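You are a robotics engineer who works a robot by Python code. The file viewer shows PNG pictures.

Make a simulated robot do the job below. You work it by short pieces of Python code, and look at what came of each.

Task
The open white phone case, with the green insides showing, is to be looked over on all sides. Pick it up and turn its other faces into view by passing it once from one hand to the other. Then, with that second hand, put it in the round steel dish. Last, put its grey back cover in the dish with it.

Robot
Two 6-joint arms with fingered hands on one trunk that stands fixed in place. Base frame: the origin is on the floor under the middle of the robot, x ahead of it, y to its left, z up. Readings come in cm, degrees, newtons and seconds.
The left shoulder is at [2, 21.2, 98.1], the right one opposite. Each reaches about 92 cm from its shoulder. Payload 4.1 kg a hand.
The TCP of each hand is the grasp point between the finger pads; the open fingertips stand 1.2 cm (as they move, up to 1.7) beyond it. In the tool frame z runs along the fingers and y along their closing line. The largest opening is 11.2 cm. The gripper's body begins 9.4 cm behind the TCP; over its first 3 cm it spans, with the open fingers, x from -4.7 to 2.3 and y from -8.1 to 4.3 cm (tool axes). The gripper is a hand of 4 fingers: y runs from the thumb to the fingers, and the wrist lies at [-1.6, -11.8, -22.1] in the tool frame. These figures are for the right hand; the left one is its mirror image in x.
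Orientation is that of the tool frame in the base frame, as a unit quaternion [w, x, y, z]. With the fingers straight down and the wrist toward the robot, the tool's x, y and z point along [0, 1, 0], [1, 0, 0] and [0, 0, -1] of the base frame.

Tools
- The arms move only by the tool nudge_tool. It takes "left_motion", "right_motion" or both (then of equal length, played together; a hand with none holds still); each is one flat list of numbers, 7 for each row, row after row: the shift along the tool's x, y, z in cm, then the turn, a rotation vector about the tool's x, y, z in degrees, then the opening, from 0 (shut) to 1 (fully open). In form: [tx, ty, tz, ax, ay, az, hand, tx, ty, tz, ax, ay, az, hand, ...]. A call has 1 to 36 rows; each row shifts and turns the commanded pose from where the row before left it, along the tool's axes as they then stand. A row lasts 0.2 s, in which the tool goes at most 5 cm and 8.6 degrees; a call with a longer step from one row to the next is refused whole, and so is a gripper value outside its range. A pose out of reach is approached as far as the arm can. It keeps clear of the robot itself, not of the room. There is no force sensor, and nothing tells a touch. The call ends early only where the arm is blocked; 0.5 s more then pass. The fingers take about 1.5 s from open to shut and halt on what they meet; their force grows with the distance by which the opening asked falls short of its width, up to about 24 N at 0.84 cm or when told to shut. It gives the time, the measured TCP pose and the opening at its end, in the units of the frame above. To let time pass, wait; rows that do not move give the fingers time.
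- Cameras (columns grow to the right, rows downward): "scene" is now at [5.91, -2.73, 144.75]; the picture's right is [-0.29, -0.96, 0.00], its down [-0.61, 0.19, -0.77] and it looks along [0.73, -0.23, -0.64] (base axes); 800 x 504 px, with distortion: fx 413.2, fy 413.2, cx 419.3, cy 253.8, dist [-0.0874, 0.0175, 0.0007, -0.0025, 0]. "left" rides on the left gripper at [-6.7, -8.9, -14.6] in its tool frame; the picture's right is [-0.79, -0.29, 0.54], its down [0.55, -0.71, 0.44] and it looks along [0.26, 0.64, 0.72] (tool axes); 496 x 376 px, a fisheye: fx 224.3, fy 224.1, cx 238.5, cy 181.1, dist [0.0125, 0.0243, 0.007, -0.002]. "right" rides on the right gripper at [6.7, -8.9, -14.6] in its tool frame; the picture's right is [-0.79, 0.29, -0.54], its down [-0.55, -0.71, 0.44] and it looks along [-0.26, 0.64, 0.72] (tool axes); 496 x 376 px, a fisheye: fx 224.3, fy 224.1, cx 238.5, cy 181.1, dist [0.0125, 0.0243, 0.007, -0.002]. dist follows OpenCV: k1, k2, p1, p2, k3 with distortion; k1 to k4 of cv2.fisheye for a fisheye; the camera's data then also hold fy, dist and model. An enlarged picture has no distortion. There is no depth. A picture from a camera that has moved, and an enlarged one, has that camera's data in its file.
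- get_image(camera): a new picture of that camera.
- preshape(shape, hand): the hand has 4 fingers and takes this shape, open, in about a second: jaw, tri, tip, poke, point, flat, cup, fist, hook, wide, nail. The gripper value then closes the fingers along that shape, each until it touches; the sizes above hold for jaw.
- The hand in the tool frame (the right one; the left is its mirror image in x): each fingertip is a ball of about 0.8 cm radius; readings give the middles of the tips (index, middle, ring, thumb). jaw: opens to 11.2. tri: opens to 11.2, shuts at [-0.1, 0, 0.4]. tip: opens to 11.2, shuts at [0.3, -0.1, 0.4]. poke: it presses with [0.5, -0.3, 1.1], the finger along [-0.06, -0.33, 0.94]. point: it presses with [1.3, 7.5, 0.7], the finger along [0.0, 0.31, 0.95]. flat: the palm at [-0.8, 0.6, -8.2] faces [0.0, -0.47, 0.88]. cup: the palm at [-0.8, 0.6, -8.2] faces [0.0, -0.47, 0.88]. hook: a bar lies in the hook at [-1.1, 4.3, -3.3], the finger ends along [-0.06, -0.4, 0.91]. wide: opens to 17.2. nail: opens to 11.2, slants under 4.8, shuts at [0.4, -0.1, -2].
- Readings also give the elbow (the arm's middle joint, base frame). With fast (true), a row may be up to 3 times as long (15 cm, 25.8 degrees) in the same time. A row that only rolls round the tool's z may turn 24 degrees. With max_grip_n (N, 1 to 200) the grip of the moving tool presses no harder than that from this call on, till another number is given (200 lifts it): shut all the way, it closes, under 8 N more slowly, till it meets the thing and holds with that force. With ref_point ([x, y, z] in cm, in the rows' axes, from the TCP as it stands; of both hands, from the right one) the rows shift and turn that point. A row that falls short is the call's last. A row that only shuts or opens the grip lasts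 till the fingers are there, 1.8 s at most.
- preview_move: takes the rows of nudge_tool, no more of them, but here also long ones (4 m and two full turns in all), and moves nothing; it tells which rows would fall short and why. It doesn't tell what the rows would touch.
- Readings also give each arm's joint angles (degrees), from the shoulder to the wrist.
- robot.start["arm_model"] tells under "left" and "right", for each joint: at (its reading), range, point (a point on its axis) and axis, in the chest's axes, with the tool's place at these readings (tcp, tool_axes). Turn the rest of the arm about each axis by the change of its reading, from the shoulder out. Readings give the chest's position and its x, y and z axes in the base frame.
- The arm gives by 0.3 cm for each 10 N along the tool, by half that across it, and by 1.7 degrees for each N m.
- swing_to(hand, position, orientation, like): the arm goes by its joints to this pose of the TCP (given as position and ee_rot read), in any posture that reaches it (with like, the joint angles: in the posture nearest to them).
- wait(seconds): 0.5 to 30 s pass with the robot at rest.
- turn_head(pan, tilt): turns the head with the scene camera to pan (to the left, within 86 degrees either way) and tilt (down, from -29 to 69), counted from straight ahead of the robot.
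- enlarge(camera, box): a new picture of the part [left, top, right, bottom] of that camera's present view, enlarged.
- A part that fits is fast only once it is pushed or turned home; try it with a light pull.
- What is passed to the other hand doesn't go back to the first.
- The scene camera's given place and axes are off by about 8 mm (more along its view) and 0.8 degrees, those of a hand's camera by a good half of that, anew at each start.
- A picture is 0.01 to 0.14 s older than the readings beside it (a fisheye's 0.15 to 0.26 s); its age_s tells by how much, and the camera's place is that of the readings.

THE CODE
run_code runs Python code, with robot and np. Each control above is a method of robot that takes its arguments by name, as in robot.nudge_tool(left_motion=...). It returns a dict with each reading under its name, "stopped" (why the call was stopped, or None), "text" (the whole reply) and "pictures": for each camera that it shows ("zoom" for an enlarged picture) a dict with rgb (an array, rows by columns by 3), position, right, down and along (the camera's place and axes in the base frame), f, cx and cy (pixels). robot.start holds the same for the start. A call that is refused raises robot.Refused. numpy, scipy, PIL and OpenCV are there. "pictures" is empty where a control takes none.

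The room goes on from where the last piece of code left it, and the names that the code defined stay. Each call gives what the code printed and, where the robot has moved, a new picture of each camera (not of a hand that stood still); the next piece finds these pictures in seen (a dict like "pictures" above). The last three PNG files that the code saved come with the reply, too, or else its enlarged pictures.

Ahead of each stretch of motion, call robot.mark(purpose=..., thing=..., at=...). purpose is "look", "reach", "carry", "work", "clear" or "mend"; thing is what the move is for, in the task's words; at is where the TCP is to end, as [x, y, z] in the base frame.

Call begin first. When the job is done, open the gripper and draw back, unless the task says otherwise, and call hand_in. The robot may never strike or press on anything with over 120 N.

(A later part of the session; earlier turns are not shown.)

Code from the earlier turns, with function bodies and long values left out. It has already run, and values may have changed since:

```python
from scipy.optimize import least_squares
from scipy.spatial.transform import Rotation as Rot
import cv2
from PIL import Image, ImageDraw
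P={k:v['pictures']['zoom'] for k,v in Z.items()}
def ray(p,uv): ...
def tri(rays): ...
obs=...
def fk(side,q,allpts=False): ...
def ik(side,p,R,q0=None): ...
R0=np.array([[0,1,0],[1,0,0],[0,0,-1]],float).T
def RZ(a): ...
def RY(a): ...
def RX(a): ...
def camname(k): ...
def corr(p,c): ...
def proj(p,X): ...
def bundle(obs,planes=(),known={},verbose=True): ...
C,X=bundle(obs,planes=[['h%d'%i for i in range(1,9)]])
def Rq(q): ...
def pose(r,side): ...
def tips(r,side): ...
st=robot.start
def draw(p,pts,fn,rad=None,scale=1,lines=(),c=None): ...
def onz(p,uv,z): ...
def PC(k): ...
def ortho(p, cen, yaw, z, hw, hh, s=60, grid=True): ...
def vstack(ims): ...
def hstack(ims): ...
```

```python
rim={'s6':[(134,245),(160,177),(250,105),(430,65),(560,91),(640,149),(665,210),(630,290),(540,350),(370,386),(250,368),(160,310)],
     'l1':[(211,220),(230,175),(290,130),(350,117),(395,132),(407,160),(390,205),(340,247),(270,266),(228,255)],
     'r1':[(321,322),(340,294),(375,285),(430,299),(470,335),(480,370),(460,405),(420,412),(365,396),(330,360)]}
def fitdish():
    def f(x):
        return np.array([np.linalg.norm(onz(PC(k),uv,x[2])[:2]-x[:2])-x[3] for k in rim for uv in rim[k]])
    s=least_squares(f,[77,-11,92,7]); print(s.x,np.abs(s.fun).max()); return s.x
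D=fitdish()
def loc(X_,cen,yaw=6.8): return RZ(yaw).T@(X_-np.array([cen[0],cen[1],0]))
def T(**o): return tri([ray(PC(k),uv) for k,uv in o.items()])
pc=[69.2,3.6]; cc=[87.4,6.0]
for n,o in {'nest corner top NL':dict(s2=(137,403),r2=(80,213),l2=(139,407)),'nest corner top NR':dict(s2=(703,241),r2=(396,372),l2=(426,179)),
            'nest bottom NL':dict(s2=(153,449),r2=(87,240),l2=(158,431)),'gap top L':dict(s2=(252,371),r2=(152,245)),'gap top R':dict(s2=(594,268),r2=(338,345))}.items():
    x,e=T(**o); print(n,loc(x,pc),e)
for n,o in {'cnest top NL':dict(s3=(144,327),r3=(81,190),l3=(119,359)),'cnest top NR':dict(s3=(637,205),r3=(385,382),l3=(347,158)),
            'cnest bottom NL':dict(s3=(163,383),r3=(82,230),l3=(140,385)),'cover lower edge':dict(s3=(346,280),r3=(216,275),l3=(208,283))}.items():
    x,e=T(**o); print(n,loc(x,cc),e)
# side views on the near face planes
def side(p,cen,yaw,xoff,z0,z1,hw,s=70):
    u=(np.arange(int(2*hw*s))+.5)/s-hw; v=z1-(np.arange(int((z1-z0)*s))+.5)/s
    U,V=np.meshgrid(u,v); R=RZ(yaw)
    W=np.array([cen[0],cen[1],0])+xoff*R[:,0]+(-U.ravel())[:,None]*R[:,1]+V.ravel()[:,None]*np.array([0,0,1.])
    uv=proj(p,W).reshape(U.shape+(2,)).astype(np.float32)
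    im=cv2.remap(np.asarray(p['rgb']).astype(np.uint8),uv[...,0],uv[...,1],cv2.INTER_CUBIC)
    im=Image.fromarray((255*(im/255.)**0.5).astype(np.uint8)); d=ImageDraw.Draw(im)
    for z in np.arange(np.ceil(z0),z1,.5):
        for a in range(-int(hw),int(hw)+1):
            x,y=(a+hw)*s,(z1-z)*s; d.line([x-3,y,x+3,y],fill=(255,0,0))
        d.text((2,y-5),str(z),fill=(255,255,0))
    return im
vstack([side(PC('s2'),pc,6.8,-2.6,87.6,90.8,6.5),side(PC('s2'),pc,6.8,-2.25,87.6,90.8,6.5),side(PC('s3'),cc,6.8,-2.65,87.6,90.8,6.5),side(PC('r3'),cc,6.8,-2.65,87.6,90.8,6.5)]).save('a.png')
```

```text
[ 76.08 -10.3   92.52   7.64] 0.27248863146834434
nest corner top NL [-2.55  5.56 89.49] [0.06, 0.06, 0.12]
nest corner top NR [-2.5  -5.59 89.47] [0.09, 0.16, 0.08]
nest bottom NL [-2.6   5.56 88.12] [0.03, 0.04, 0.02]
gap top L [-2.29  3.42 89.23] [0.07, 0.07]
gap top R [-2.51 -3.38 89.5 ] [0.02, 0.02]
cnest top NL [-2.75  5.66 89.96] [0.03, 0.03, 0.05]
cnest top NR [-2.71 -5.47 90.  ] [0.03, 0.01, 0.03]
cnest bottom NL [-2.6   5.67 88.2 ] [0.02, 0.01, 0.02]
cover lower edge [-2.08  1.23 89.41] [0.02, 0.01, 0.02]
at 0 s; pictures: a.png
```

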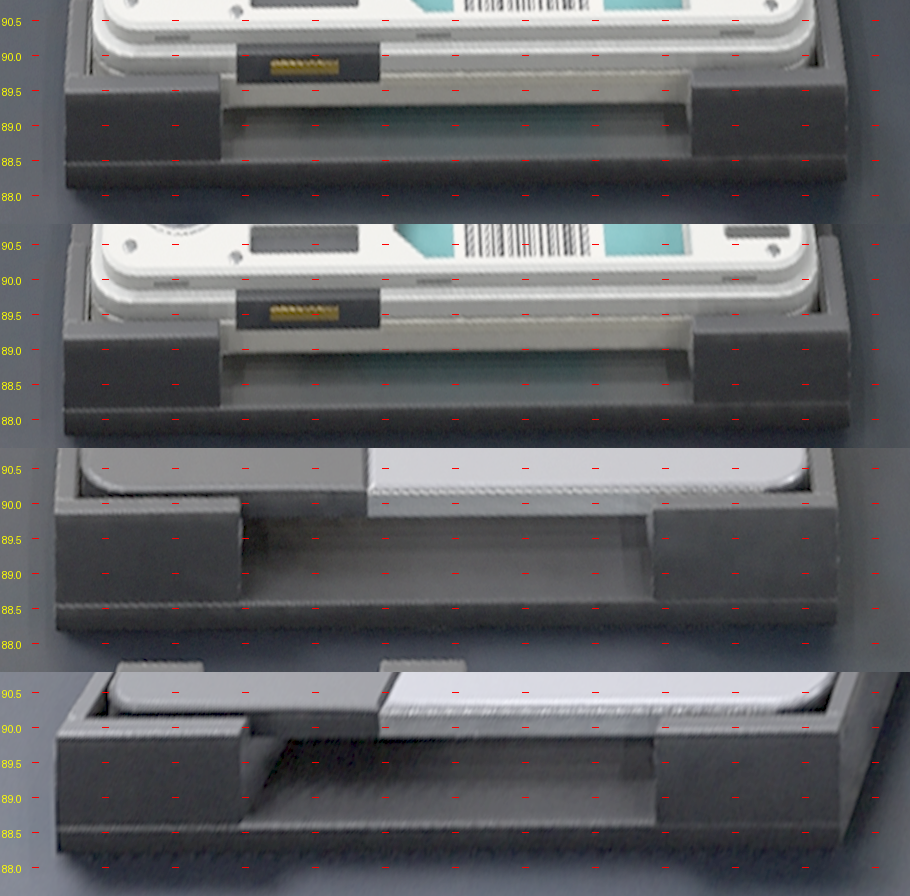

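```python
def ori(yaw,tilt,roll): # yaw about vertical, tilt: fingers lean forward (closing line rises), roll about the closing line (+: wrist to +Y)
    return RZ(yaw)@R0@RX(-tilt)@RY(-roll)
print(ori(0,0,30)[:,2])
def reach_def(side,p,R,q0s):
    best=None
    for q0 in q0s:
        q,e=ik(side,p,R,q0)
        if best is None or e<best[1]: best=(q,e)
    return best
q0s=[[-16,82,0,26,-69,30,60]]
for dy in [-40,-30,-20,-10,0,10,20,30]:
    row=[]
    for roll in [-45,-30,-15,0,15,30,45,60]:
        R=ori(6.8+dy,10,roll); p=np.array([87.4,6.0,89.8])-R@np.array([-0.5,0,0.85])
        row.append(reach_def('left',p,R,q0s)[1])
    print('dyaw',dy,np.array(row))
```

```text
[ 0.   -0.5  -0.87]
dyaw -40 [ 0.81  2.06  3.86  5.82  7.78  9.02 10.66 12.15]
dyaw -30 [2.21 2.56 3.5  4.8  6.23 7.69 8.3  9.53]
dyaw -20 [3.92 3.52 3.56 4.05 4.85 5.79 6.01 6.94]
dyaw -10 [5.84 4.82 4.05 3.65 3.7  3.7  3.84 4.41]
dyaw 0 [7.9  6.35 4.9  3.67 2.85 2.5  1.88 1.96]
dyaw 10 [10.03  8.05  6.03  4.1   2.42  1.23  0.68  0.  ]
dyaw 20 [12.22  9.86  7.38  4.88  2.5   0.43  0.    0.  ]
dyaw 30 [14.44 11.75  8.88  5.94  3.03  0.27  1.26  0.  ]
at 0 s; pictures: none, as the robot has not moved
```

```python
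P['l5']=robot.enlarge(camera='left', box=[200,245,295,340])['pictures']['zoom']
P['r5']=robot.enlarge(camera='right', box=[185,245,280,340])['pictures']['zoom']
P['l6']=robot.enlarge(camera='left', box=[160,125,250,215])['pictures']['zoom']
P['r6']=robot.enlarge(camera='right', box=[225,125,315,215])['pictures']['zoom']
a=[draw(P[k],tips(st,s),'t.png',0.8,c=C[k[0]]) for k,s in [('l5','left'),('r5','right'),('l6','left'),('r6','right')]]
import os; os.remove('t.png')
vstack([hstack(a[:2]),hstack(a[2:])]).save('a.png')
```

```text
at 0 s; pictures: a.png
```

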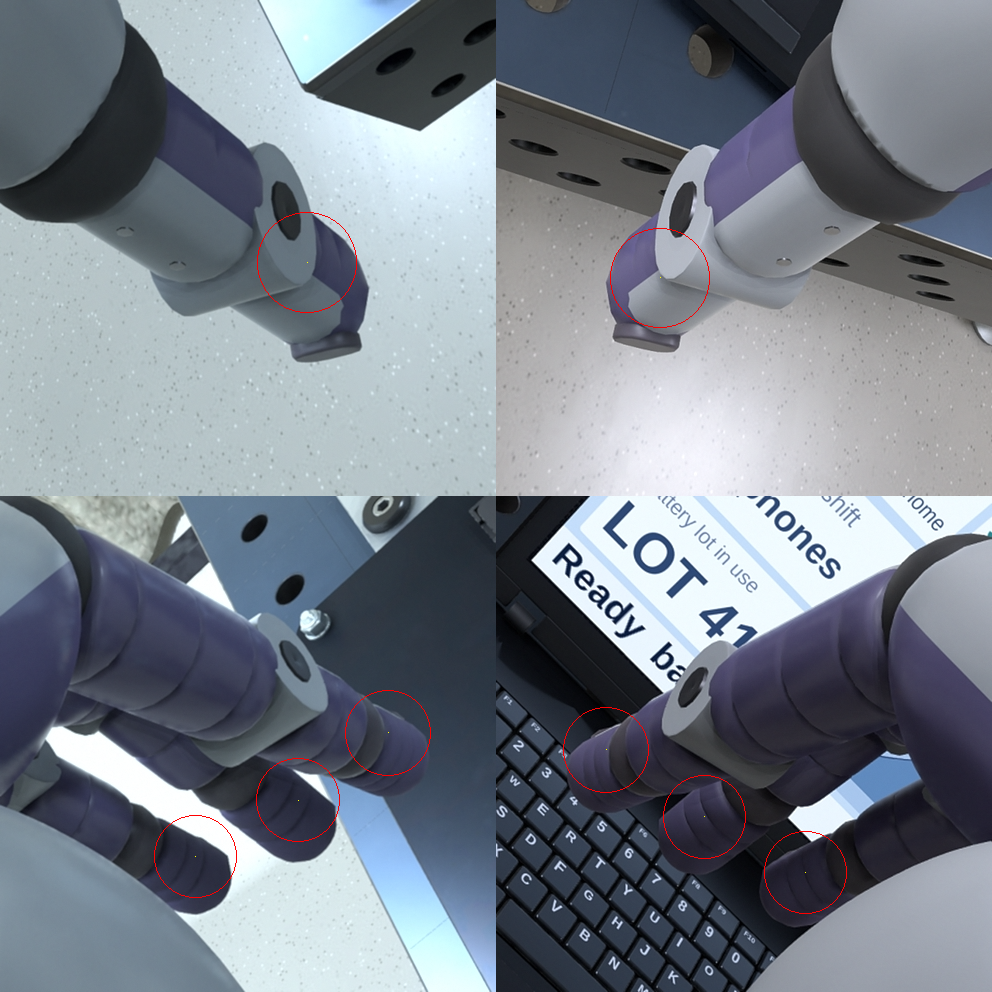

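```python
HP={'left':pose(st,'left'),'right':pose(st,'right')}
# hand-fixed features: name -> list of (picture, uv, side, pose)
hobs={
'thub':[('s4',(346,363),'right'),('s5',(370,327),'left'),('l4',(344.75,347.25),'right'),('l5',(286,211),'left'),('r5',(187,209),'right')],
'ihub':[('s4',(152,96),'right'),('s5',(443,26),'left'),('l4',(143.75,324.75),'right'),('l6',(292,165),'left'),('r6',(198,191),'right')],
'ts1':[('s4',(395,260),'right'),('s5',(273,254),'left'),('l4',(405.75,263.75),'right'),('l5',(125,232),'left'),('r5',(335,229),'right')],
'ts2':[('s4',(398,305),'right'),('s5',(289,300),'left'),('l4',(400.75,292.25),'right'),('l5',(177,265),'left'),('r5',(288,261),'right')]}
hobs={n:[(k,uv,s,HP[s]) for k,uv,s in v] for n,v in hobs.items()}
def h2w(x,s,ps): return ps[0]+ps[1]@(x*np.array([-1 if s=='left' else 1,1,1]))
def w2h(x,s,ps): return (ps[1].T@(x-ps[0]))*np.array([-1 if s=='left' else 1,1,1])
def bundle(obs,hobs,planes=(),verbose=True):
    names=list(obs); hn=list(hobs)
    X0=[tri([ray(P[k],uv) for k,uv in obs[n].items()])[0] for n in names]
    for n in hn:
        rs=[]
        for k,uv,s,ps in hobs[n]:
            o,d=ray(P[k],uv); o2=w2h(o,s,ps); rs.append((o2,w2h(o+d,s,ps)-o2))
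        X0.append(tri(rs)[0])
    X0=np.array(X0)
    sig={'s':np.array([.5,.5,1.,.5,.5,.5]),'r':np.array([.3,.3,.5,.3,.3,.3]),'l':np.array([.3,.3,.5,.3,.3,.3])}
    used=set(k for o in obs.values() for k in o)|set(a[0] for v in hobs.values() for a in v)
    def un(x): return {'s':x[:6],'r':x[6:12],'l':x[12:18]},x[18:].reshape(-1,3)
    def f(x):
        C,X=un(x); r=[C[c]/sig[c] for c in 'srl']
        PC={k:corr(P[k],C[k[0]]) for k in used}
        for i,n in enumerate(names):
            for k,uv in obs[n].items():
                r.append((proj(PC[k],X[i])[0]-uv)/max(1.0,P[k]['f']/1000))
        for i,n in enumerate(hn):
            for k,uv,s,ps in hobs[n]:
                w=h2w(X[len(names)+i],s,ps)
                r.append((proj(PC[k],w)[0]-uv)/(0.06*P[k]['f']/np.linalg.norm(w-P[k]['position'])))
        for pl in planes:
            z=np.array([X[names.index(n),2] for n in pl]); r.append((z-z.mean())/0.03)
        return np.concatenate(r)
    s=least_squares(f,np.r_[np.zeros(18),X0.ravel()],loss='soft_l1',max_nfev=60)
    C,X=un(s.x)
    cov=np.linalg.inv(s.jac.T@s.jac); sd=np.sqrt(np.diag(cov))[18:].reshape(-1,3)
    if verbose:
        print('cost',s.cost,C)
        for i,n in enumerate(names):
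            print(n,X[i],'sd',sd[i],{k:np.round(proj(corr(P[k],C[k[0]]),X[i])[0]-uv,1).tolist() for k,uv in obs[n].items()})
        for i,n in enumerate(hn):
            j=len(names)+i
            print(n,X[j],'sd',sd[j],{k:np.round(proj(corr(P[k],C[k[0]]),h2w(X[j],s_,ps))[0]-uv,1).tolist() for k,uv,s_,ps in hobs[n]})
    return C,dict(zip(names+hn,X))
planes=[['h%d'%i for i in range(1,9)]]
C,X=bundle(obs,hobs,planes)
```

```text
cost 9.72858675150583 {'s': array([ 0.11, -0.35, -1.67, -0.87,  0.82,  0.34]), 'r': array([-0.34, -0.45, -0.45, -0.24, -0.03, -0.04]), 'l': array([ 0.55,  0.01,  0.23,  0.17, -0.23, -0.02])}
speaker [67.04  7.23 90.94] sd [0.48 0.1  0.54] {'s2': [0.6, -0.8], 'r2': [-0.0, 0.0], 'l2': [-0.2, 0.3]}
lens [69.94 -0.57 90.86] sd [0.48 0.11 0.54] {'s2': [-0.9, -0.9], 'r2': [0.0, 0.1], 'l2': [0.2, 0.2]}
scr_br [67.12 -1.23 90.94] sd [0.47 0.1  0.54] {'s2': [0.4, -0.6], 'r2': [0.0, -0.1], 'l2': [0.1, 0.3]}
scr_tr [70.76  0.17 90.87] sd [0.49 0.11 0.54] {'s2': [0.0, 2.6], 'r2': [-0.0, -0.1], 'l2': [0.0, -0.6]}
scr_bl [66.12  7.84 90.89] sd [0.48 0.1  0.55] {'s2': [0.1, 2.7], 'r2': [-0.0, -0.1], 'l2': [0.0, -0.7]}
c_tri [85.84  9.68 90.84] sd [0.61 0.14 0.56] {'s3': [-0.3, 0.1], 'r3': [-0.1, 0.2], 'l3': [-0.2, -0.4]}
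c_cam [87.73  1.91 90.93] sd [0.62 0.14 0.56] {'s3': [-0.3, 0.5], 'r3': [0.1, -0.1], 'l3': [0.1, -0.1]}
c_near [83.93  6.72 90.81] sd [0.59 0.13 0.56] {'s3': [0.1, -0.1], 'r3': [-0.1, 0.1], 'l3': [-0.2, -0.1]}
c_far [88.15  7.25 90.96] sd [0.63 0.14 0.56] {'s3': [0.3, 0.7], 'r3': [-0.1, 0.1], 'l3': [-0.4, -0.5]}
bn1 [78.74  7.05 89.98] sd [0.56 0.12 0.56] {'s3': [0.4, -0.7], 'r3': [-0.0, 0.0], 'l3': [-0.1, 0.2]}
bn2 [77.49  6.92 89.97] sd [0.55 0.12 0.56] {'s3': [-0.6, -1.3], 'r3': [0.0, 0.1], 'l3': [0.2, 0.3]}
h1 [91.72  8.59 89.08] sd [0.64 0.14 0.55] {'s3': [0.2, -0.0], 'r3': [0.1, -0.2], 'l3': [0.2, 0.3]}
h2 [92.28  4.08 89.08] sd [0.64 0.15 0.55] {'s3': [-0.2, 1.0], 'r3': [0.2, 0.1], 'l3': [-0.3, 0.0]}
h3 [82.37  2.84 89.08] sd [0.57 0.13 0.55] {'s3': [-0.2, -0.3], 'r3': [-0.1, 0.2], 'l3': [-0.2, -0.2]}
h4 [74.36  6.41 89.08] sd [0.52 0.11 0.55] {'s2': [0.1, -0.7], 'r2': [0.2, 0.3], 'l2': [-0.7, 0.9]}
h5 [74.92  1.91 89.08] sd [0.52 0.11 0.55] {'s2': [0.8, 0.6], 'r2': [-0.1, -0.4], 'l2': [0.5, -0.1]}
h6 [64.45  5.18 89.07] sd [0.46 0.09 0.55] {'s2': [0.7, -1.2], 'r2': [-0.1, -0.3], 'l2': [0.6, 0.2]}
h7 [64.99  0.7  89.08] sd [0.46 0.1  0.55] {'s2': [-0.9, -0.2], 'r2': [-0.0, 0.1], 'l2': [-0.1, -0.2]}
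h8 [62.53  0.38 89.08] sd [0.45 0.09 0.55] {'s2': [-0.2, -0.4], 'r2': [0.0, 0.1], 'l2': [-0.0, 0.0]}
thub [ 1.09 -6.04 -1.68] sd [0.18 0.35 0.41] {'s4': [0.3, -1.0], 's5': [-0.6, -0.4], 'l4': [0.0, 0.1], 'l5': [-0.1, -0.0], 'r5': [-0.8, -0.1]}
ihub [ 2.01  4.52 -3.56] sd [0.15 0.37 0.41] {'s4': [0.1, -0.5], 's5': [-0.6, 0.9], 'l4': [-0.1, -0.1], 'l6': [2.1, 0.3], 'r6': [-0.6, -1.5]}
ts1 [ 0.19 -6.06 -4.33] sd [0.19 0.35 0.41] {'s4': [-0.1, -0.0], 's5': [0.5, -0.1], 'l4': [0.1, 0.1], 'l5': [-0.4, -0.9], 'r5': [1.2, 0.4]}
ts2 [ 0.11 -6.41 -3.24] sd [0.19 0.35 0.41] {'s4': [0.7, 2.3], 's5': [0.2, -0.8], 'l4': [-0.1, -0.1], 'l5': [-0.1, 0.5], 'r5': [-0.1, 0.2]}
at 0 s; pictures: none, as the robot has not moved
```

```python
robot.mark(purpose='reach',thing='open white phone case',at=[68.3,4.4,91.2])
r=robot.preshape(shape='tri',hand='left'); print(r['text']); last=r
```

```text
time_s: 0.9
left_position: [37.53, 11.67, 122.21]
left_ee_rot: [0.0, 0.707, 0.708, -0.001]
left_width: 11.18
left_shape: tri
left_fingertips: [[-1.25, 6.33, 0.31], [1.06, 6.44, 0.45], [2.79, -1.8, -3.75], [0.02, -6.4, 0.14]]
left_joint angles: [-52.5, 0.5, 0.0, 98.0, -41.7, 75.2, 54.6]
left_elbow: [4.17, 30.77, 133.83]
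right_position: [51.08, -25.93, 114.22]
right_ee_rot: [-0.001, 0.706, 0.708, 0.001]
right_width: 11.15
right_shape: jaw
right_fingertips: [[1.22, 6.37, 0.46], [-1.17, 6.41, 0.41], [-3.4, 6.33, -0.06], [-0.03, -6.4, 0.19]]
right_joint angles: [-18.6, 7.7, 0.0, 93.4, -35.0, 51.7, 27.2]
right_elbow: [10.1, -31.08, 133.22]
chest position: [-0.02, -0.0, 98.11]
chest axes: [[1.0, 0.0, 0.0], [0.0, 1.0, 0.0], [0.0, 0.0, 1.0]]
head pan, tilt: [-17.0, 39.9]
at 1 s; pictures: scene
```

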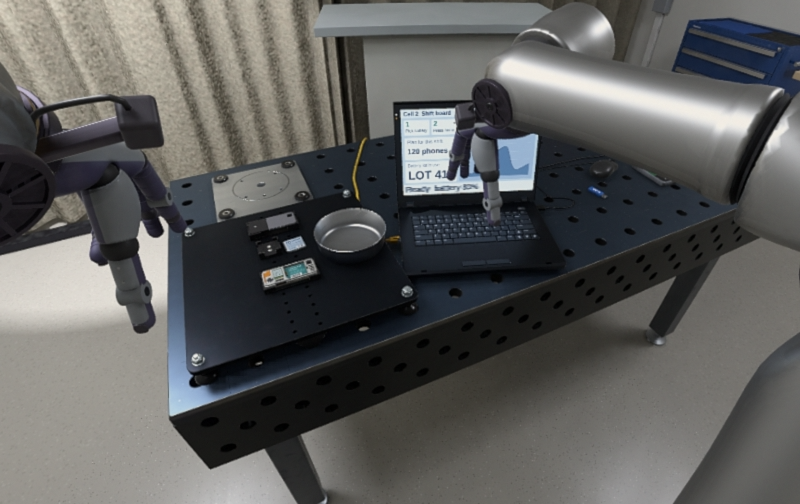

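```python
from scipy.interpolate import CubicSpline, PchipInterpolator
from scipy.spatial.transform import Slerp
def ease(t): return 0.5*t*t*(3-2*t)+0.5*(0.5-0.5*np.cos(np.pi*t)) if False else t*t*(3-2*t)
def bez(pts,s):
    pts=[np.array(p,float) for p in pts]
    while len(pts)>1: pts=[(1-s)*a+s*b for a,b in zip(pts[:-1],pts[1:])]
    return pts[0]
def sm(s,a,b): 
    t=np.clip((s-a)/(b-a),0,1); return t*t*(3-2*t)
def path(ctrl,Ra,Rb,g0,g1,n,rw=(0,1),gw=(0,1)):
    """Bezier through control points, eased; turn during rw, grip during gw (shares of the time)"""
    ss=np.linspace(0,1,400); pp=np.array([bez(ctrl,s) for s in ss]); L=np.r_[0,np.cumsum(np.linalg.norm(np.diff(pp,axis=0),axis=1))]
    rv=Rot.from_matrix(Ra.T@Rb).as_rotvec(); out=[]
    for i in range(1,n+1):
        t=i/n; s=np.interp(ease(t)*L[-1],L,ss) if L[-1]>1e-6 else 1
        out.append((bez(ctrl,s),Ra@Rot.from_rotvec(rv*sm(t,*rw)).as_matrix(),g0+(g1-g0)*sm(t,*gw)))
    return out
def rows(start,wps):
    p,R=start; out=[]
    for q,S,g in wps:
        out.append(np.r_[R.T@(q-p),np.degrees(Rot.from_matrix(R.T@S).as_rotvec()),g]); p,R=q,S
    out=np.array(out)
    print('rows',len(out),'max step',np.linalg.norm(out[:,:3],axis=1).max().round(2),'max turn',np.linalg.norm(out[:,3:6],axis=1).max().round(2))
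    return [float(round(v,4)) for v in out.ravel()]
def show(r):
    print('stopped:',r['stopped'],'t',r['time_s'])
    for s in ['left','right']:
        if s+'_position' in r: print(s,r[s+'_position'],r[s+'_ee_rot'],'w',r[s+'_width'],r[s+'_fingertips'],r[s+'_joint angles'],r[s+'_elbow'])
def frame(a,b,c=None):
    d=X[a]-X[b]; return np.degrees(np.arctan2(d[1],d[0]))-90
print(frame('scr_bl','scr_br'),frame('h4','h5'),frame('h6','h7'),frame('h1','h2'))
YAW=7.0
pcen=X['speaker']+RZ(YAW)@np.array([0.92,-3.97,0]); print(pcen)
Rg=ori(YAW,0,0)
pre=pcen+RZ(YAW)@np.array([0,0.95,6.5])
p0,Rs=pose(last,'left')
wp=path([p0,(p0+pre)/2+np.array([10,-2,6]),pre],Rs,Rg,1,0.63,16,gw=(0.2,0.9))
m=rows((p0,Rs),wp)
pv=robot.preview_move(left_motion=m); print(pv['text'])
```

```text
6.328118538978416 7.101833712932773 6.915633772624318 7.015292409496766
[68.44  3.4  90.94]
rows 16 max step 3.93 max turn 0.65
every row is in reach
left fingertips at the last pose, as now bent (base frame): [[74.6, 4.0, 97.0], [74.5, 6.3, 97.0], [66.1, 6.9, 101.1], [61.9, 3.6, 97.2]]
at 1 s; pictures: scene
```

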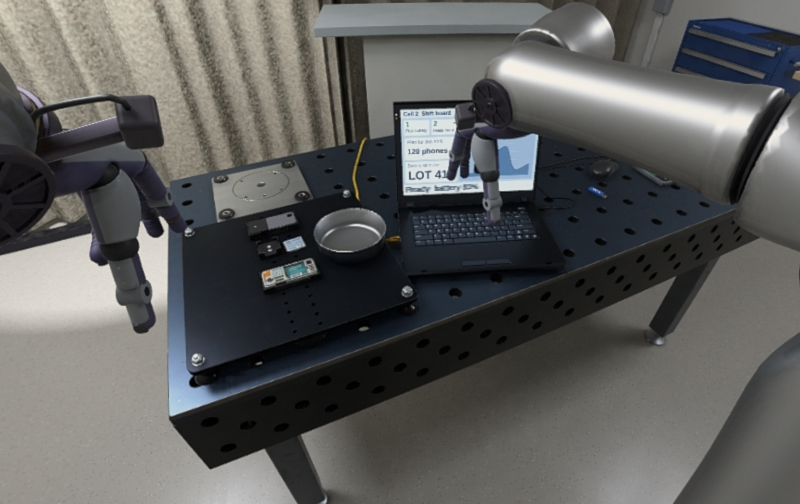

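```python
robot.mark(purpose='reach',thing='open white phone case',at=pre.round(1).tolist())
last=robot.nudge_tool(left_motion=m); show(last); print(pre)
```

```text
stopped: None t 4.6
left [68.32, 4.48, 97.52] [-0.001, 0.663, 0.749, -0.001] w 6.72 [[-0.94, 3.87, 0.41], [1.07, 3.91, 0.44], [2.74, -2.29, -4.77], [0.04, -4.09, 0.36]] [-26.4, 48.9, 0.0, 72.4, -53.6, 45.3, 61.3] [29.16, 16.0, 123.04]
right [51.08, -25.94, 114.22] [-0.001, 0.706, 0.708, 0.001] w 11.15 [[1.22, 6.37, 0.46], [-1.17, 6.41, 0.41], [-3.4, 6.33, -0.06], [-0.03, -6.4, 0.19]] [-18.6, 7.7, 0.0, 93.4, -35.0, 51.7, 27.2] [10.1, -31.08, 133.22]
[68.32  4.34 97.44]
at 5 s; pictures: scene, left
```

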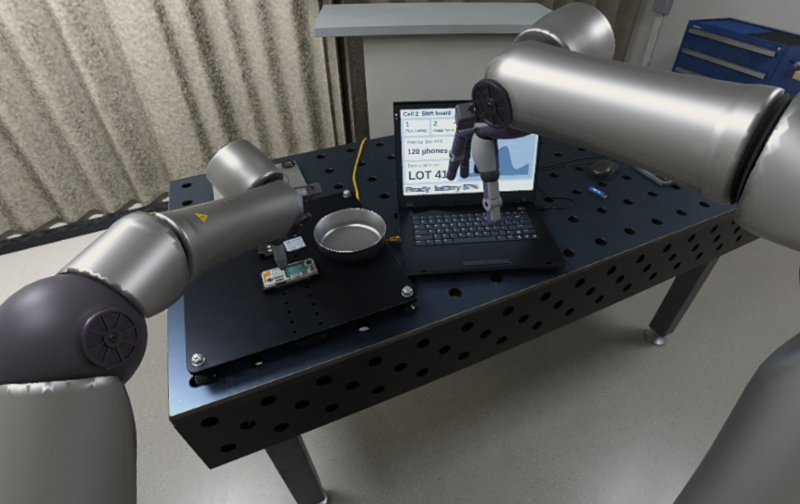

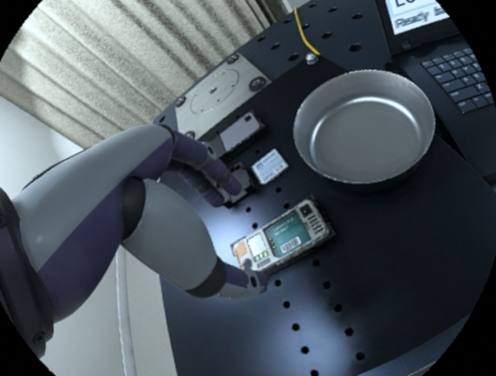

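```python
def zoom(k,cam,box):
    P[k]=robot.enlarge(camera=cam,box=box)['pictures']['zoom']; return Image.fromarray(np.asarray(P[k]['rgb']).astype(np.uint8))
a=zoom('l7','left',[222,180,342,300]); b=zoom('l8','left',[200,100,300,200]); c=zoom('r7','right',[60,40,150,130]); d=zoom('s7','scene',[245,232,335,292])
pose1=pose(last,'left'); r1=last
def up(im,s=2): return im.resize((im.width*s,im.height*s),Image.LANCZOS)
up(a).save('a.png'); up(b).save('b.png'); vstack([up(c),d]).save('c.png')
for k in ['l7','l8']:
    print(k,{n:(proj(PC(k),X[n])[0]*2+.5).round(0).tolist() for n in obs if (0<proj(PC(k),X[n])[0]).all() and (proj(PC(k),X[n])[0]<496).all()})
```

```text
l7 {'speaker': [206.0, 626.0], 'lens': [632.0, 230.0], 'scr_br': [764.0, 397.0], 'scr_tr': [563.0, 203.0], 'scr_bl': [185.0, 706.0], 'bn1': [109.0, 20.0], 'bn2': [127.0, 69.0], 'h4': [209.0, 215.0], 'h5': [421.0, 77.0], 'h6': [439.0, 787.0], 'h7': [730.0, 641.0], 'h8': [840.0, 840.0]}
l8 {'c_tri': [116.0, 547.0], 'c_cam': [478.0, 216.0], 'c_near': [277.0, 537.0], 'c_far': [208.0, 376.0], 'bn1': [348.0, 826.0], 'bn2': [372.0, 890.0], 'h1': [186.0, 350.0], 'h2': [377.0, 198.0], 'h3': [565.0, 539.0], 'h5': [765.0, 902.0]}
at 5 s; pictures: a.png, b.png, c.png
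```

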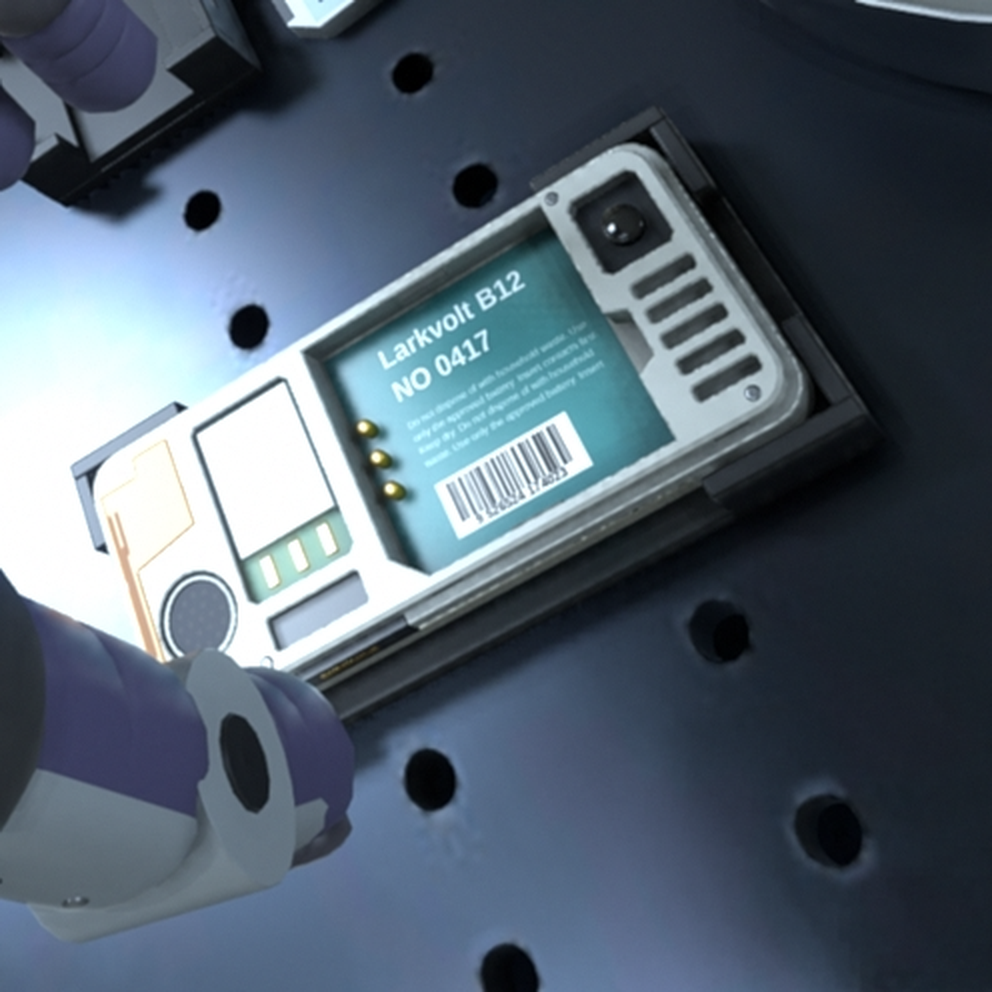

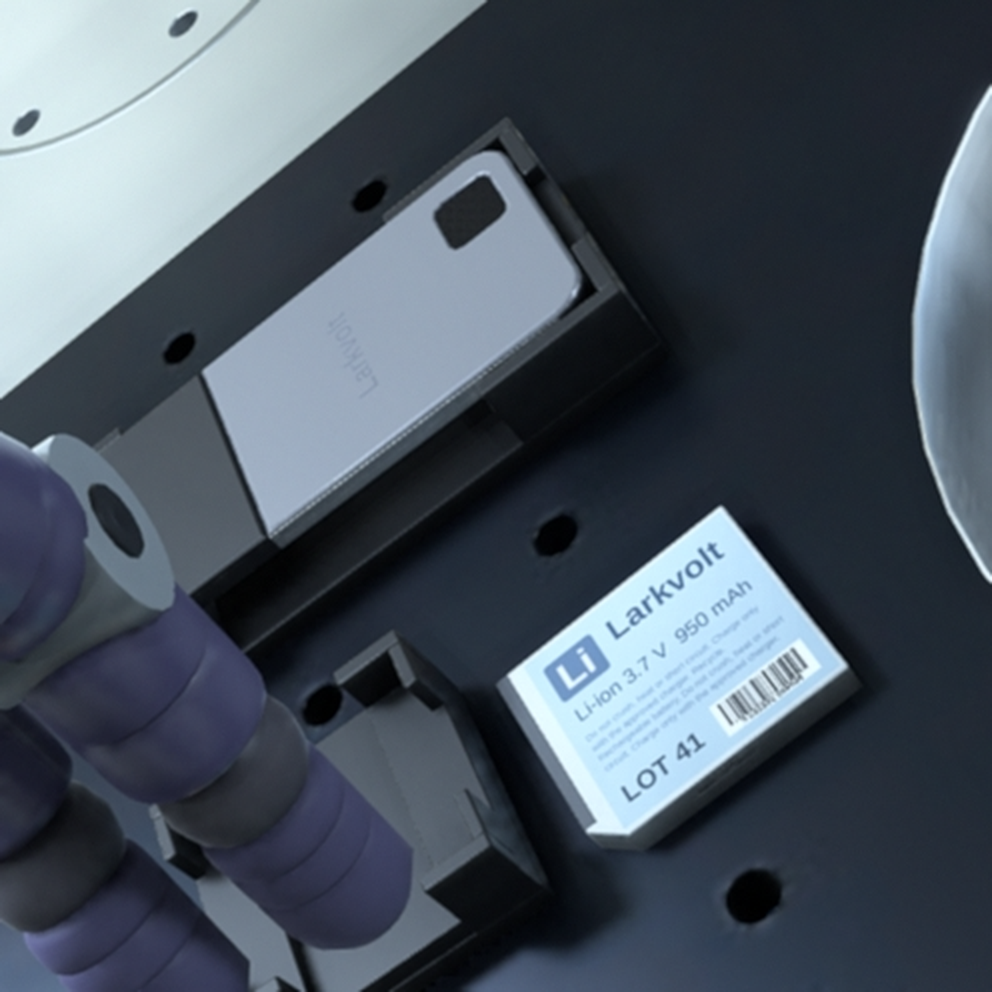

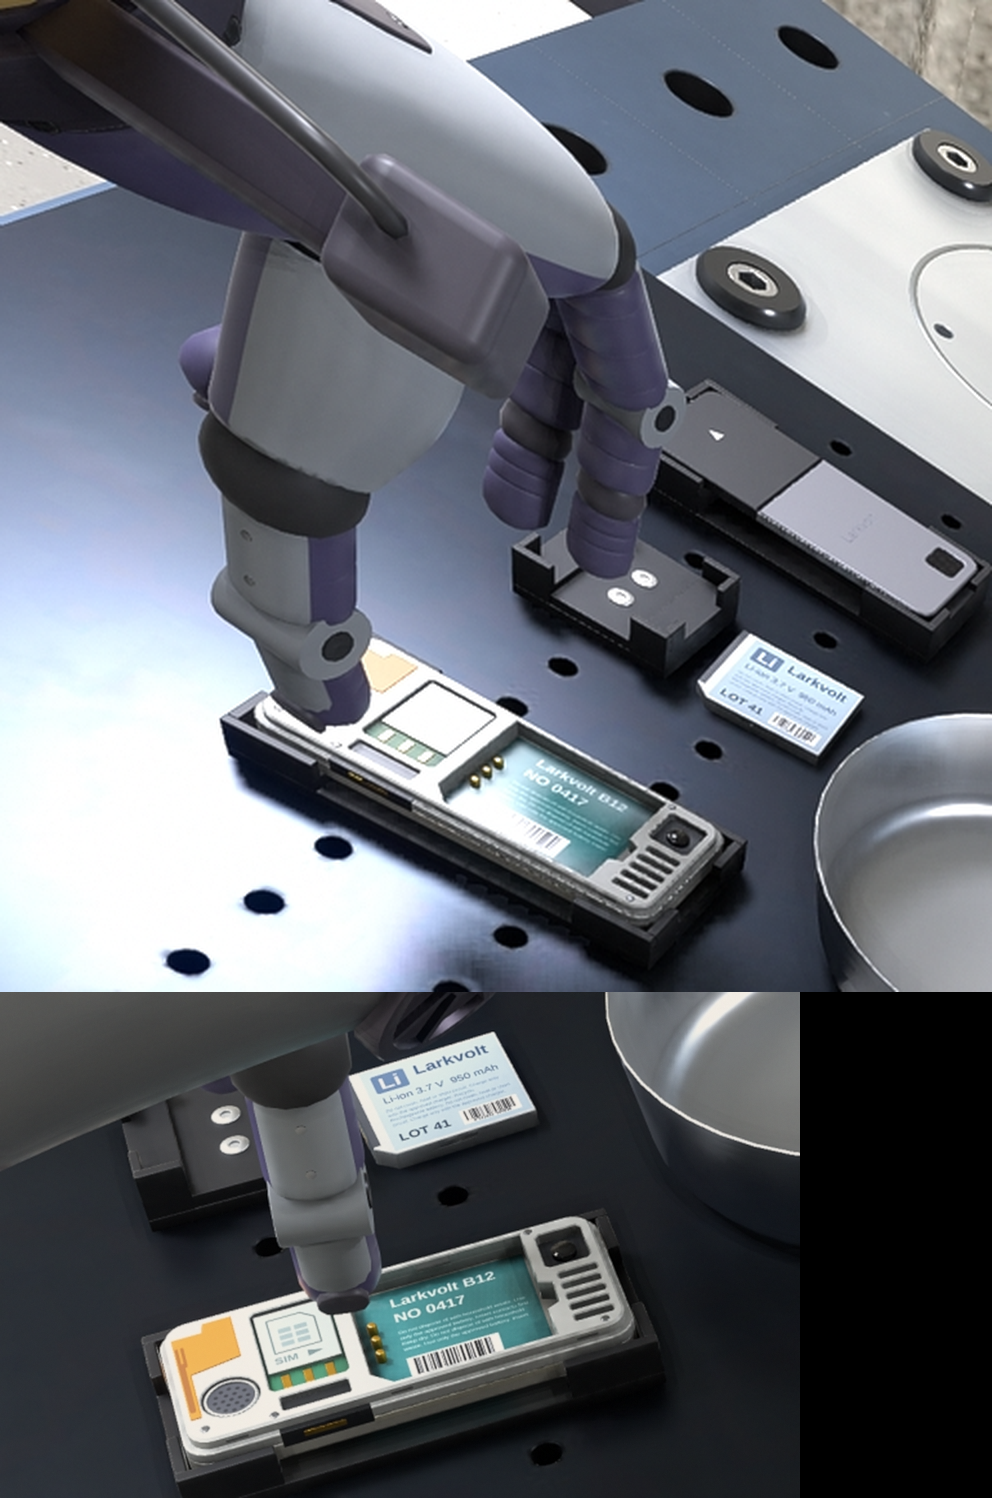

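```python
def h(u,v): return ((u-.5)/2,(v-.5)/2)
for n,uv in {'speaker':(199,620),'lens':(623,224),'scr_br':(752,393),'scr_tr':(552,198),'h4':(202,210),'h5':(412,73),'h6':(430,779),'h7':(720,631),'h8':(829,830)}.items(): obs[n]['l7']=h(*uv)
for n,uv in {'c_cam':(469,210),'c_near':(270,533),'c_far':(202,373),'h1':(180,348),'h2':(369,196),'h3':(555,535),'h5':(753,895)}.items(): obs[n]['l8']=h(*uv)
hobs['thub1']=[('l7',h(245,762),'left',pose1),('r7',h(338,647),'left',pose1),('s7',(368,1192-992),'left',pose1)][:2]
hobs['ihub1']=[('l8',h(117,520),'left',pose1),('r7',h(665,417),'left',pose1)]
hobs['ts21']=[('l7',h(75,902),'left',pose1),('r7',h(249,580),'left',pose1),('s7',(312,1174-992),'left',pose1)]
hobs['ts11']=[('r7',h(246,536),'left',pose1),('s7',(301,1129-992),'left',pose1)]
C,X=bundle(obs,hobs,planes)
```

```text
cost 14.020423812094265 {'s': array([ 0.26, -0.22, -1.72, -0.73,  0.66,  0.45]), 'r': array([-0.33, -0.38, -0.52, -0.04,  0.01,  0.09]), 'l': array([ 0.61,  0.01,  0.08,  0.24, -0.48,  0.04])}
speaker [67.11  7.31 91.07] sd [0.31 0.06 0.38] {'s2': [0.9, -1.0], 'r2': [-0.2, 0.2], 'l2': [0.3, 0.3], 'l7': [-0.2, -0.2]}
lens [70.03 -0.49 90.97] sd [0.31 0.05 0.39] {'s2': [-0.5, -1.2], 'r2': [0.2, 0.2], 'l2': [0.4, -0.1], 'l7': [-0.2, 0.2]}
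scr_br [67.18 -1.15 91.05] sd [0.31 0.04 0.39] {'s2': [0.1, -0.3], 'r2': [-0.6, -0.1], 'l2': [0.1, 0.5], 'l7': [0.2, -0.4]}
scr_tr [70.86  0.26 90.97] sd [0.31 0.05 0.39] {'s2': [-0.5, 2.8], 'r2': [-0.2, -0.2], 'l2': [-0.3, -0.3], 'l7': [0.3, -0.2]}
scr_bl [66.2   7.94 91.01] sd [0.31 0.07 0.39] {'s2': [-0.2, 2.5], 'r2': [-0.0, -0.1], 'l2': [0.1, -0.7]}
c_tri [85.98  9.79 91.01] sd [0.34 0.08 0.4 ] {'s3': [-0.2, -0.2], 'r3': [-0.1, 0.2], 'l3': [-0.3, -0.4]}
c_cam [87.88  2.   91.11] sd [0.35 0.06 0.4 ] {'s3': [-0.1, -0.7], 'r3': [0.3, -0.5], 'l3': [-0.3, -0.7], 'l8': [0.3, 0.5]}
c_near [84.06  6.83 90.97] sd [0.33 0.08 0.4 ] {'s3': [0.1, -0.4], 'r3': [-0.2, 0.1], 'l3': [-0.3, -0.1], 'l8': [0.1, -0.0]}
c_far [88.29  7.36 91.12] sd [0.35 0.08 0.4 ] {'s3': [0.5, 0.4], 'r3': [-0.1, 0.2], 'l3': [-0.5, -0.5], 'l8': [-0.0, 0.0]}
bn1 [78.86  7.16 90.12] sd [0.33 0.07 0.39] {'s3': [0.4, -0.9], 'r3': [-0.0, 0.1], 'l3': [-0.1, 0.2]}
bn2 [77.61  7.02 90.11] sd [0.32 0.07 0.39] {'s3': [-0.6, -1.5], 'r3': [0.0, 0.1], 'l3': [0.2, 0.3]}
h1 [91.97  8.74 89.19] sd [0.32 0.06 0.38] {'s3': [-0.7, 0.2], 'r3': [0.1, -0.0], 'l3': [-0.5, 0.8], 'l8': [0.3, -0.1]}
h2 [92.52  4.22 89.19] sd [0.32 0.06 0.38] {'s3': [-1.1, 1.1], 'r3': [0.1, 0.1], 'l3': [-1.2, 0.5], 'l8': [0.4, -0.1]}
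h3 [82.54  2.96 89.18] sd [0.31 0.05 0.38] {'s3': [-0.9, -0.1], 'r3': [-0.2, 0.1], 'l3': [-0.8, 0.1], 'l8': [0.3, -0.1]}
h4 [74.49  6.52 89.19] sd [0.31 0.06 0.38] {'s2': [-0.5, -0.6], 'r2': [0.2, 0.2], 'l2': [-1.0, 1.1], 'l7': [0.2, -0.1]}
h5 [75.06  2.02 89.18] sd [0.31 0.05 0.38] {'s2': [-0.1, 0.3], 'r2': [-0.1, -0.7], 'l2': [-0.2, -0.0], 'l7': [0.2, -0.3], 'l8': [0.3, 0.3]}
h6 [64.53  5.26 89.18] sd [0.31 0.05 0.38] {'s2': [0.7, -1.4], 'r2': [-0.1, -0.3], 'l2': [0.8, 0.0], 'l7': [-0.1, 0.0]}
h7 [65.09  0.77 89.18] sd [0.31 0.05 0.38] {'s2': [-0.3, -1.0], 'r2': [0.5, 0.2], 'l2': [0.2, -0.9], 'l7': [-0.4, 0.5]}
h8 [62.61  0.45 89.18] sd [0.31 0.04 0.38] {'s2': [0.3, -0.9], 'r2': [0.2, 0.1], 'l2': [0.4, -0.5], 'l7': [-0.3, 0.2]}
thub [ 1.09 -6.09 -1.71] sd [0.07 0.31 0.39] {'s4': [0.2, -0.8], 's5': [-0.6, -0.7], 'l4': [0.1, 0.1], 'l5': [-0.2, -0.9], 'r5': [-0.9, 0.4]}
ihub [ 2.03  4.46 -3.63] sd [0.07 0.32 0.38] {'s4': [0.1, -0.5], 's5': [-0.6, 0.8], 'l4': [-0.1, -0.1], 'l6': [2.6, 2.5], 'r6': [-0.9, -1.6]}
ts1 [ 0.19 -6.12 -4.35] sd [0.09 0.31 0.39] {'s4': [-0.3, 0.1], 's5': [0.2, -0.2], 'l4': [0.1, 0.1], 'l5': [0.0, -1.6], 'r5': [1.1, 0.7]}
ts2 [ 0.12 -6.46 -3.27] sd [0.08 0.31 0.39] {'s4': [0.6, 2.4], 's5': [0.0, -0.9], 'l4': [-0.0, -0.1], 'l5': [0.2, -0.6], 'r5': [-0.2, 0.6]}
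thub1 [ 1.02 -5.31 -1.66] sd [0.09 0.32 0.41] {'l7': [-0.5, 0.3], 'r7': [0.1, 0.0]}
ihub1 [ 2.12  4.76 -3.88] sd [0.26 0.6  0.55] {'l8': [-2.1, -1.1], 'r7': [-0.1, 0.4]}
ts21 [ 0.03 -6.06 -3.15] sd [0.06 0.31 0.38] {'l7': [-2.1, 0.6], 'r7': [0.3, -0.1], 's7': [0.9, 1.3]}
ts11 [ 0.07 -5.98 -4.25] sd [0.07 0.32 0.39] {'r7': [0.1, -0.4], 's7': [1.1, 1.7]}
at 5 s; pictures: none, as the robot has not moved
```

```python
def ov(k,pts,scale=1,rad=0.8,lines=()):
    im=draw(P[k],pts,'/tmp/t.png',rad,c=C[k[0]],scale=scale,lines=lines); return im
tl=tips(r1,'left')
zoom('r8','right',[82,78,122,110])
vstack([hstack([ov('r8',tl),ov('l7',tl)]),hstack([ov('l8',tl),ov('l4',tips(st,'right'),2).crop((200,500,800,900))])]).save('a.png')
vstack([ov('s4',tips(st,'right')),ov('s5',tips(st,'left')),ov('s7',tl)]).save('b.png')
```

```text
at 5 s; pictures: a.png, t.png, b.png
```

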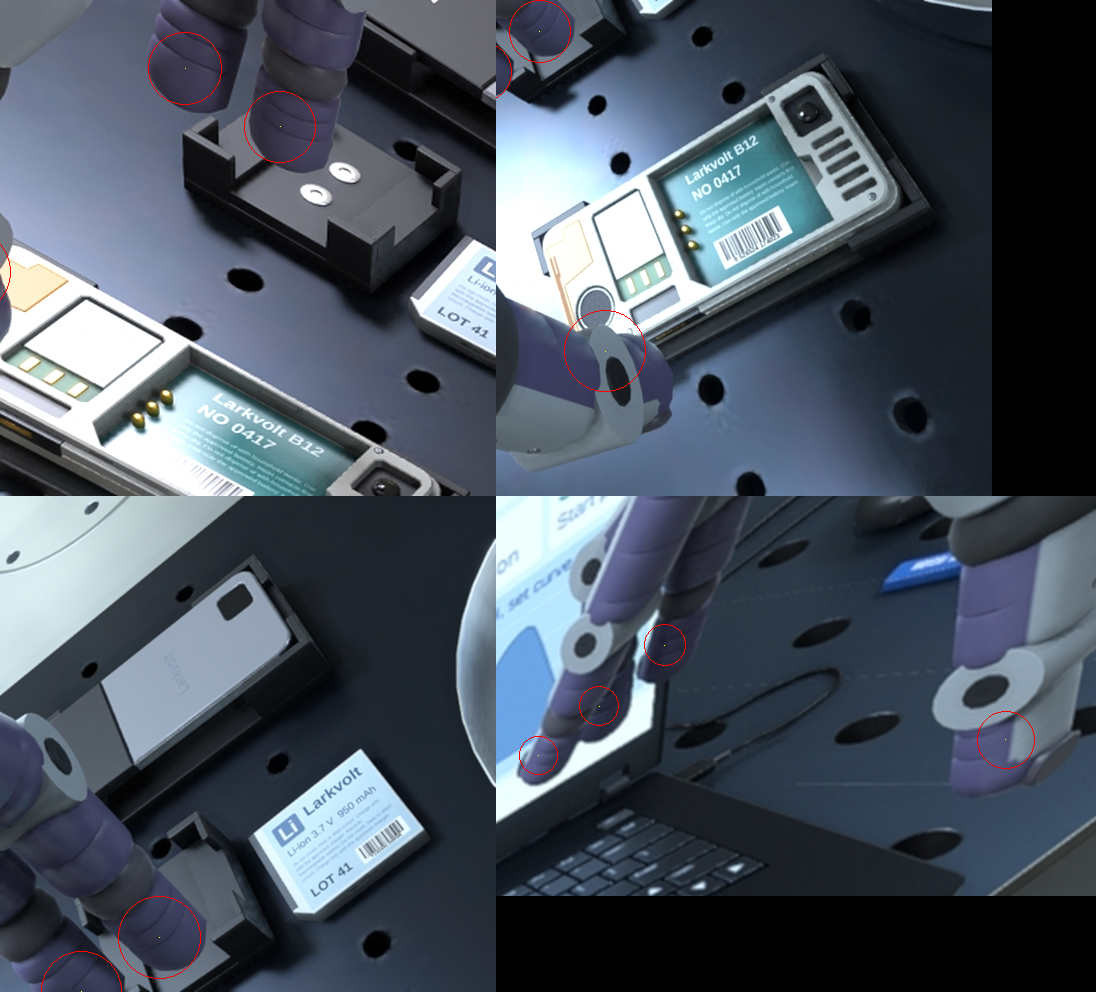

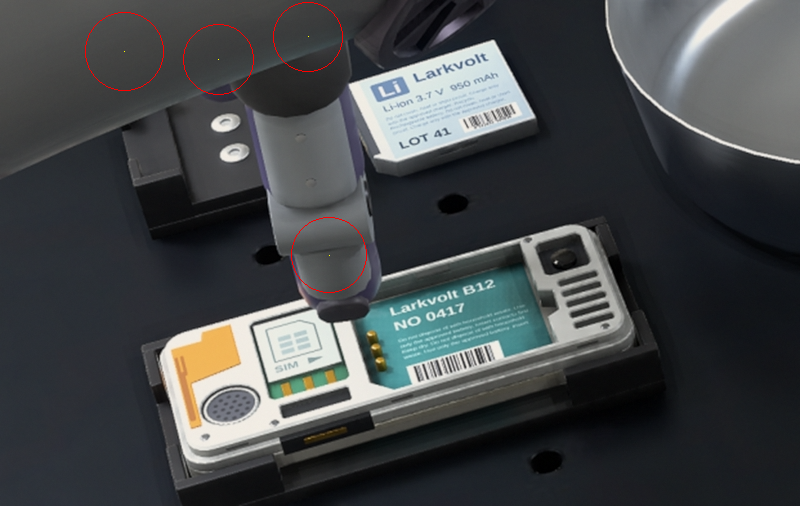

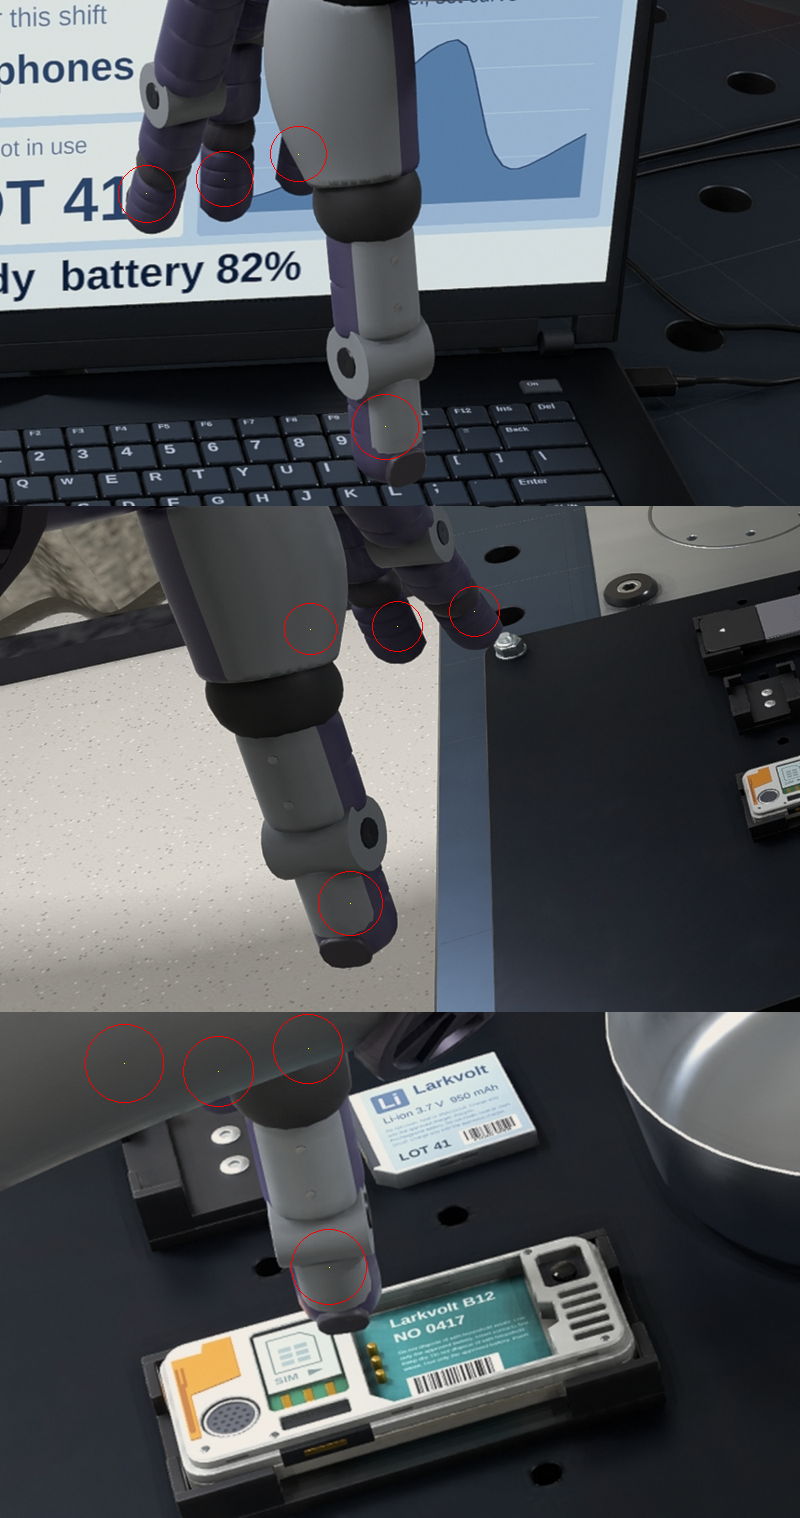

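```python
pcen=X['speaker']+RZ(YAW)@np.array([0.90,-3.90,0]); pcen[2]=91.02; print(pcen)
ortho(PC('l7'),pcen,YAW,91.02,7,4.5,s=60).save('a.png')
g=pcen+RZ(YAW)@np.array([0.05,0.92,0.1])
p0,Rs=pose(last,'left')
wp=path([p0,g+[0,0,3],g],Rs,Rg,0.63,0.63,6)
m=rows((p0,Rs),wp)
robot.mark(purpose='reach',thing='open white phone case',at=g.round(1).tolist())
last=robot.nudge_tool(left_motion=m); show(last); print(g)
a=zoom('l9','left',[200,160,360,320]); c=zoom('r9','right',[62,75,125,135])
hstack([a,c]).save('b.png')
```

```text
[68.48  3.55 91.02]
rows 6 max step 1.54 max turn 0.04
stopped: None t 6.3
left [68.4, 4.53, 91.06] [-0.001, 0.663, 0.749, -0.001] w 6.95 [[-1.0, 4.31, 0.51], [1.12, 4.32, 0.39], [2.73, -2.15, -4.56], [0.04, -4.4, 0.24]] [-23.4, 51.0, 0.0, 81.4, -64.9, 37.5, 73.9] [30.8, 16.37, 121.4]
right [51.08, -25.94, 114.22] [-0.001, 0.706, 0.708, 0.001] w 11.15 [[1.22, 6.37, 0.46], [-1.17, 6.41, 0.41], [-3.4, 6.33, -0.06], [-0.03, -6.4, 0.19]] [-18.6, 7.7, 0.0, 93.4, -35.0, 51.7, 27.2] [10.1, -31.08, 133.22]
[68.41  4.47 91.12]
at 6 s; pictures: scene, left, a.png, b.png
```

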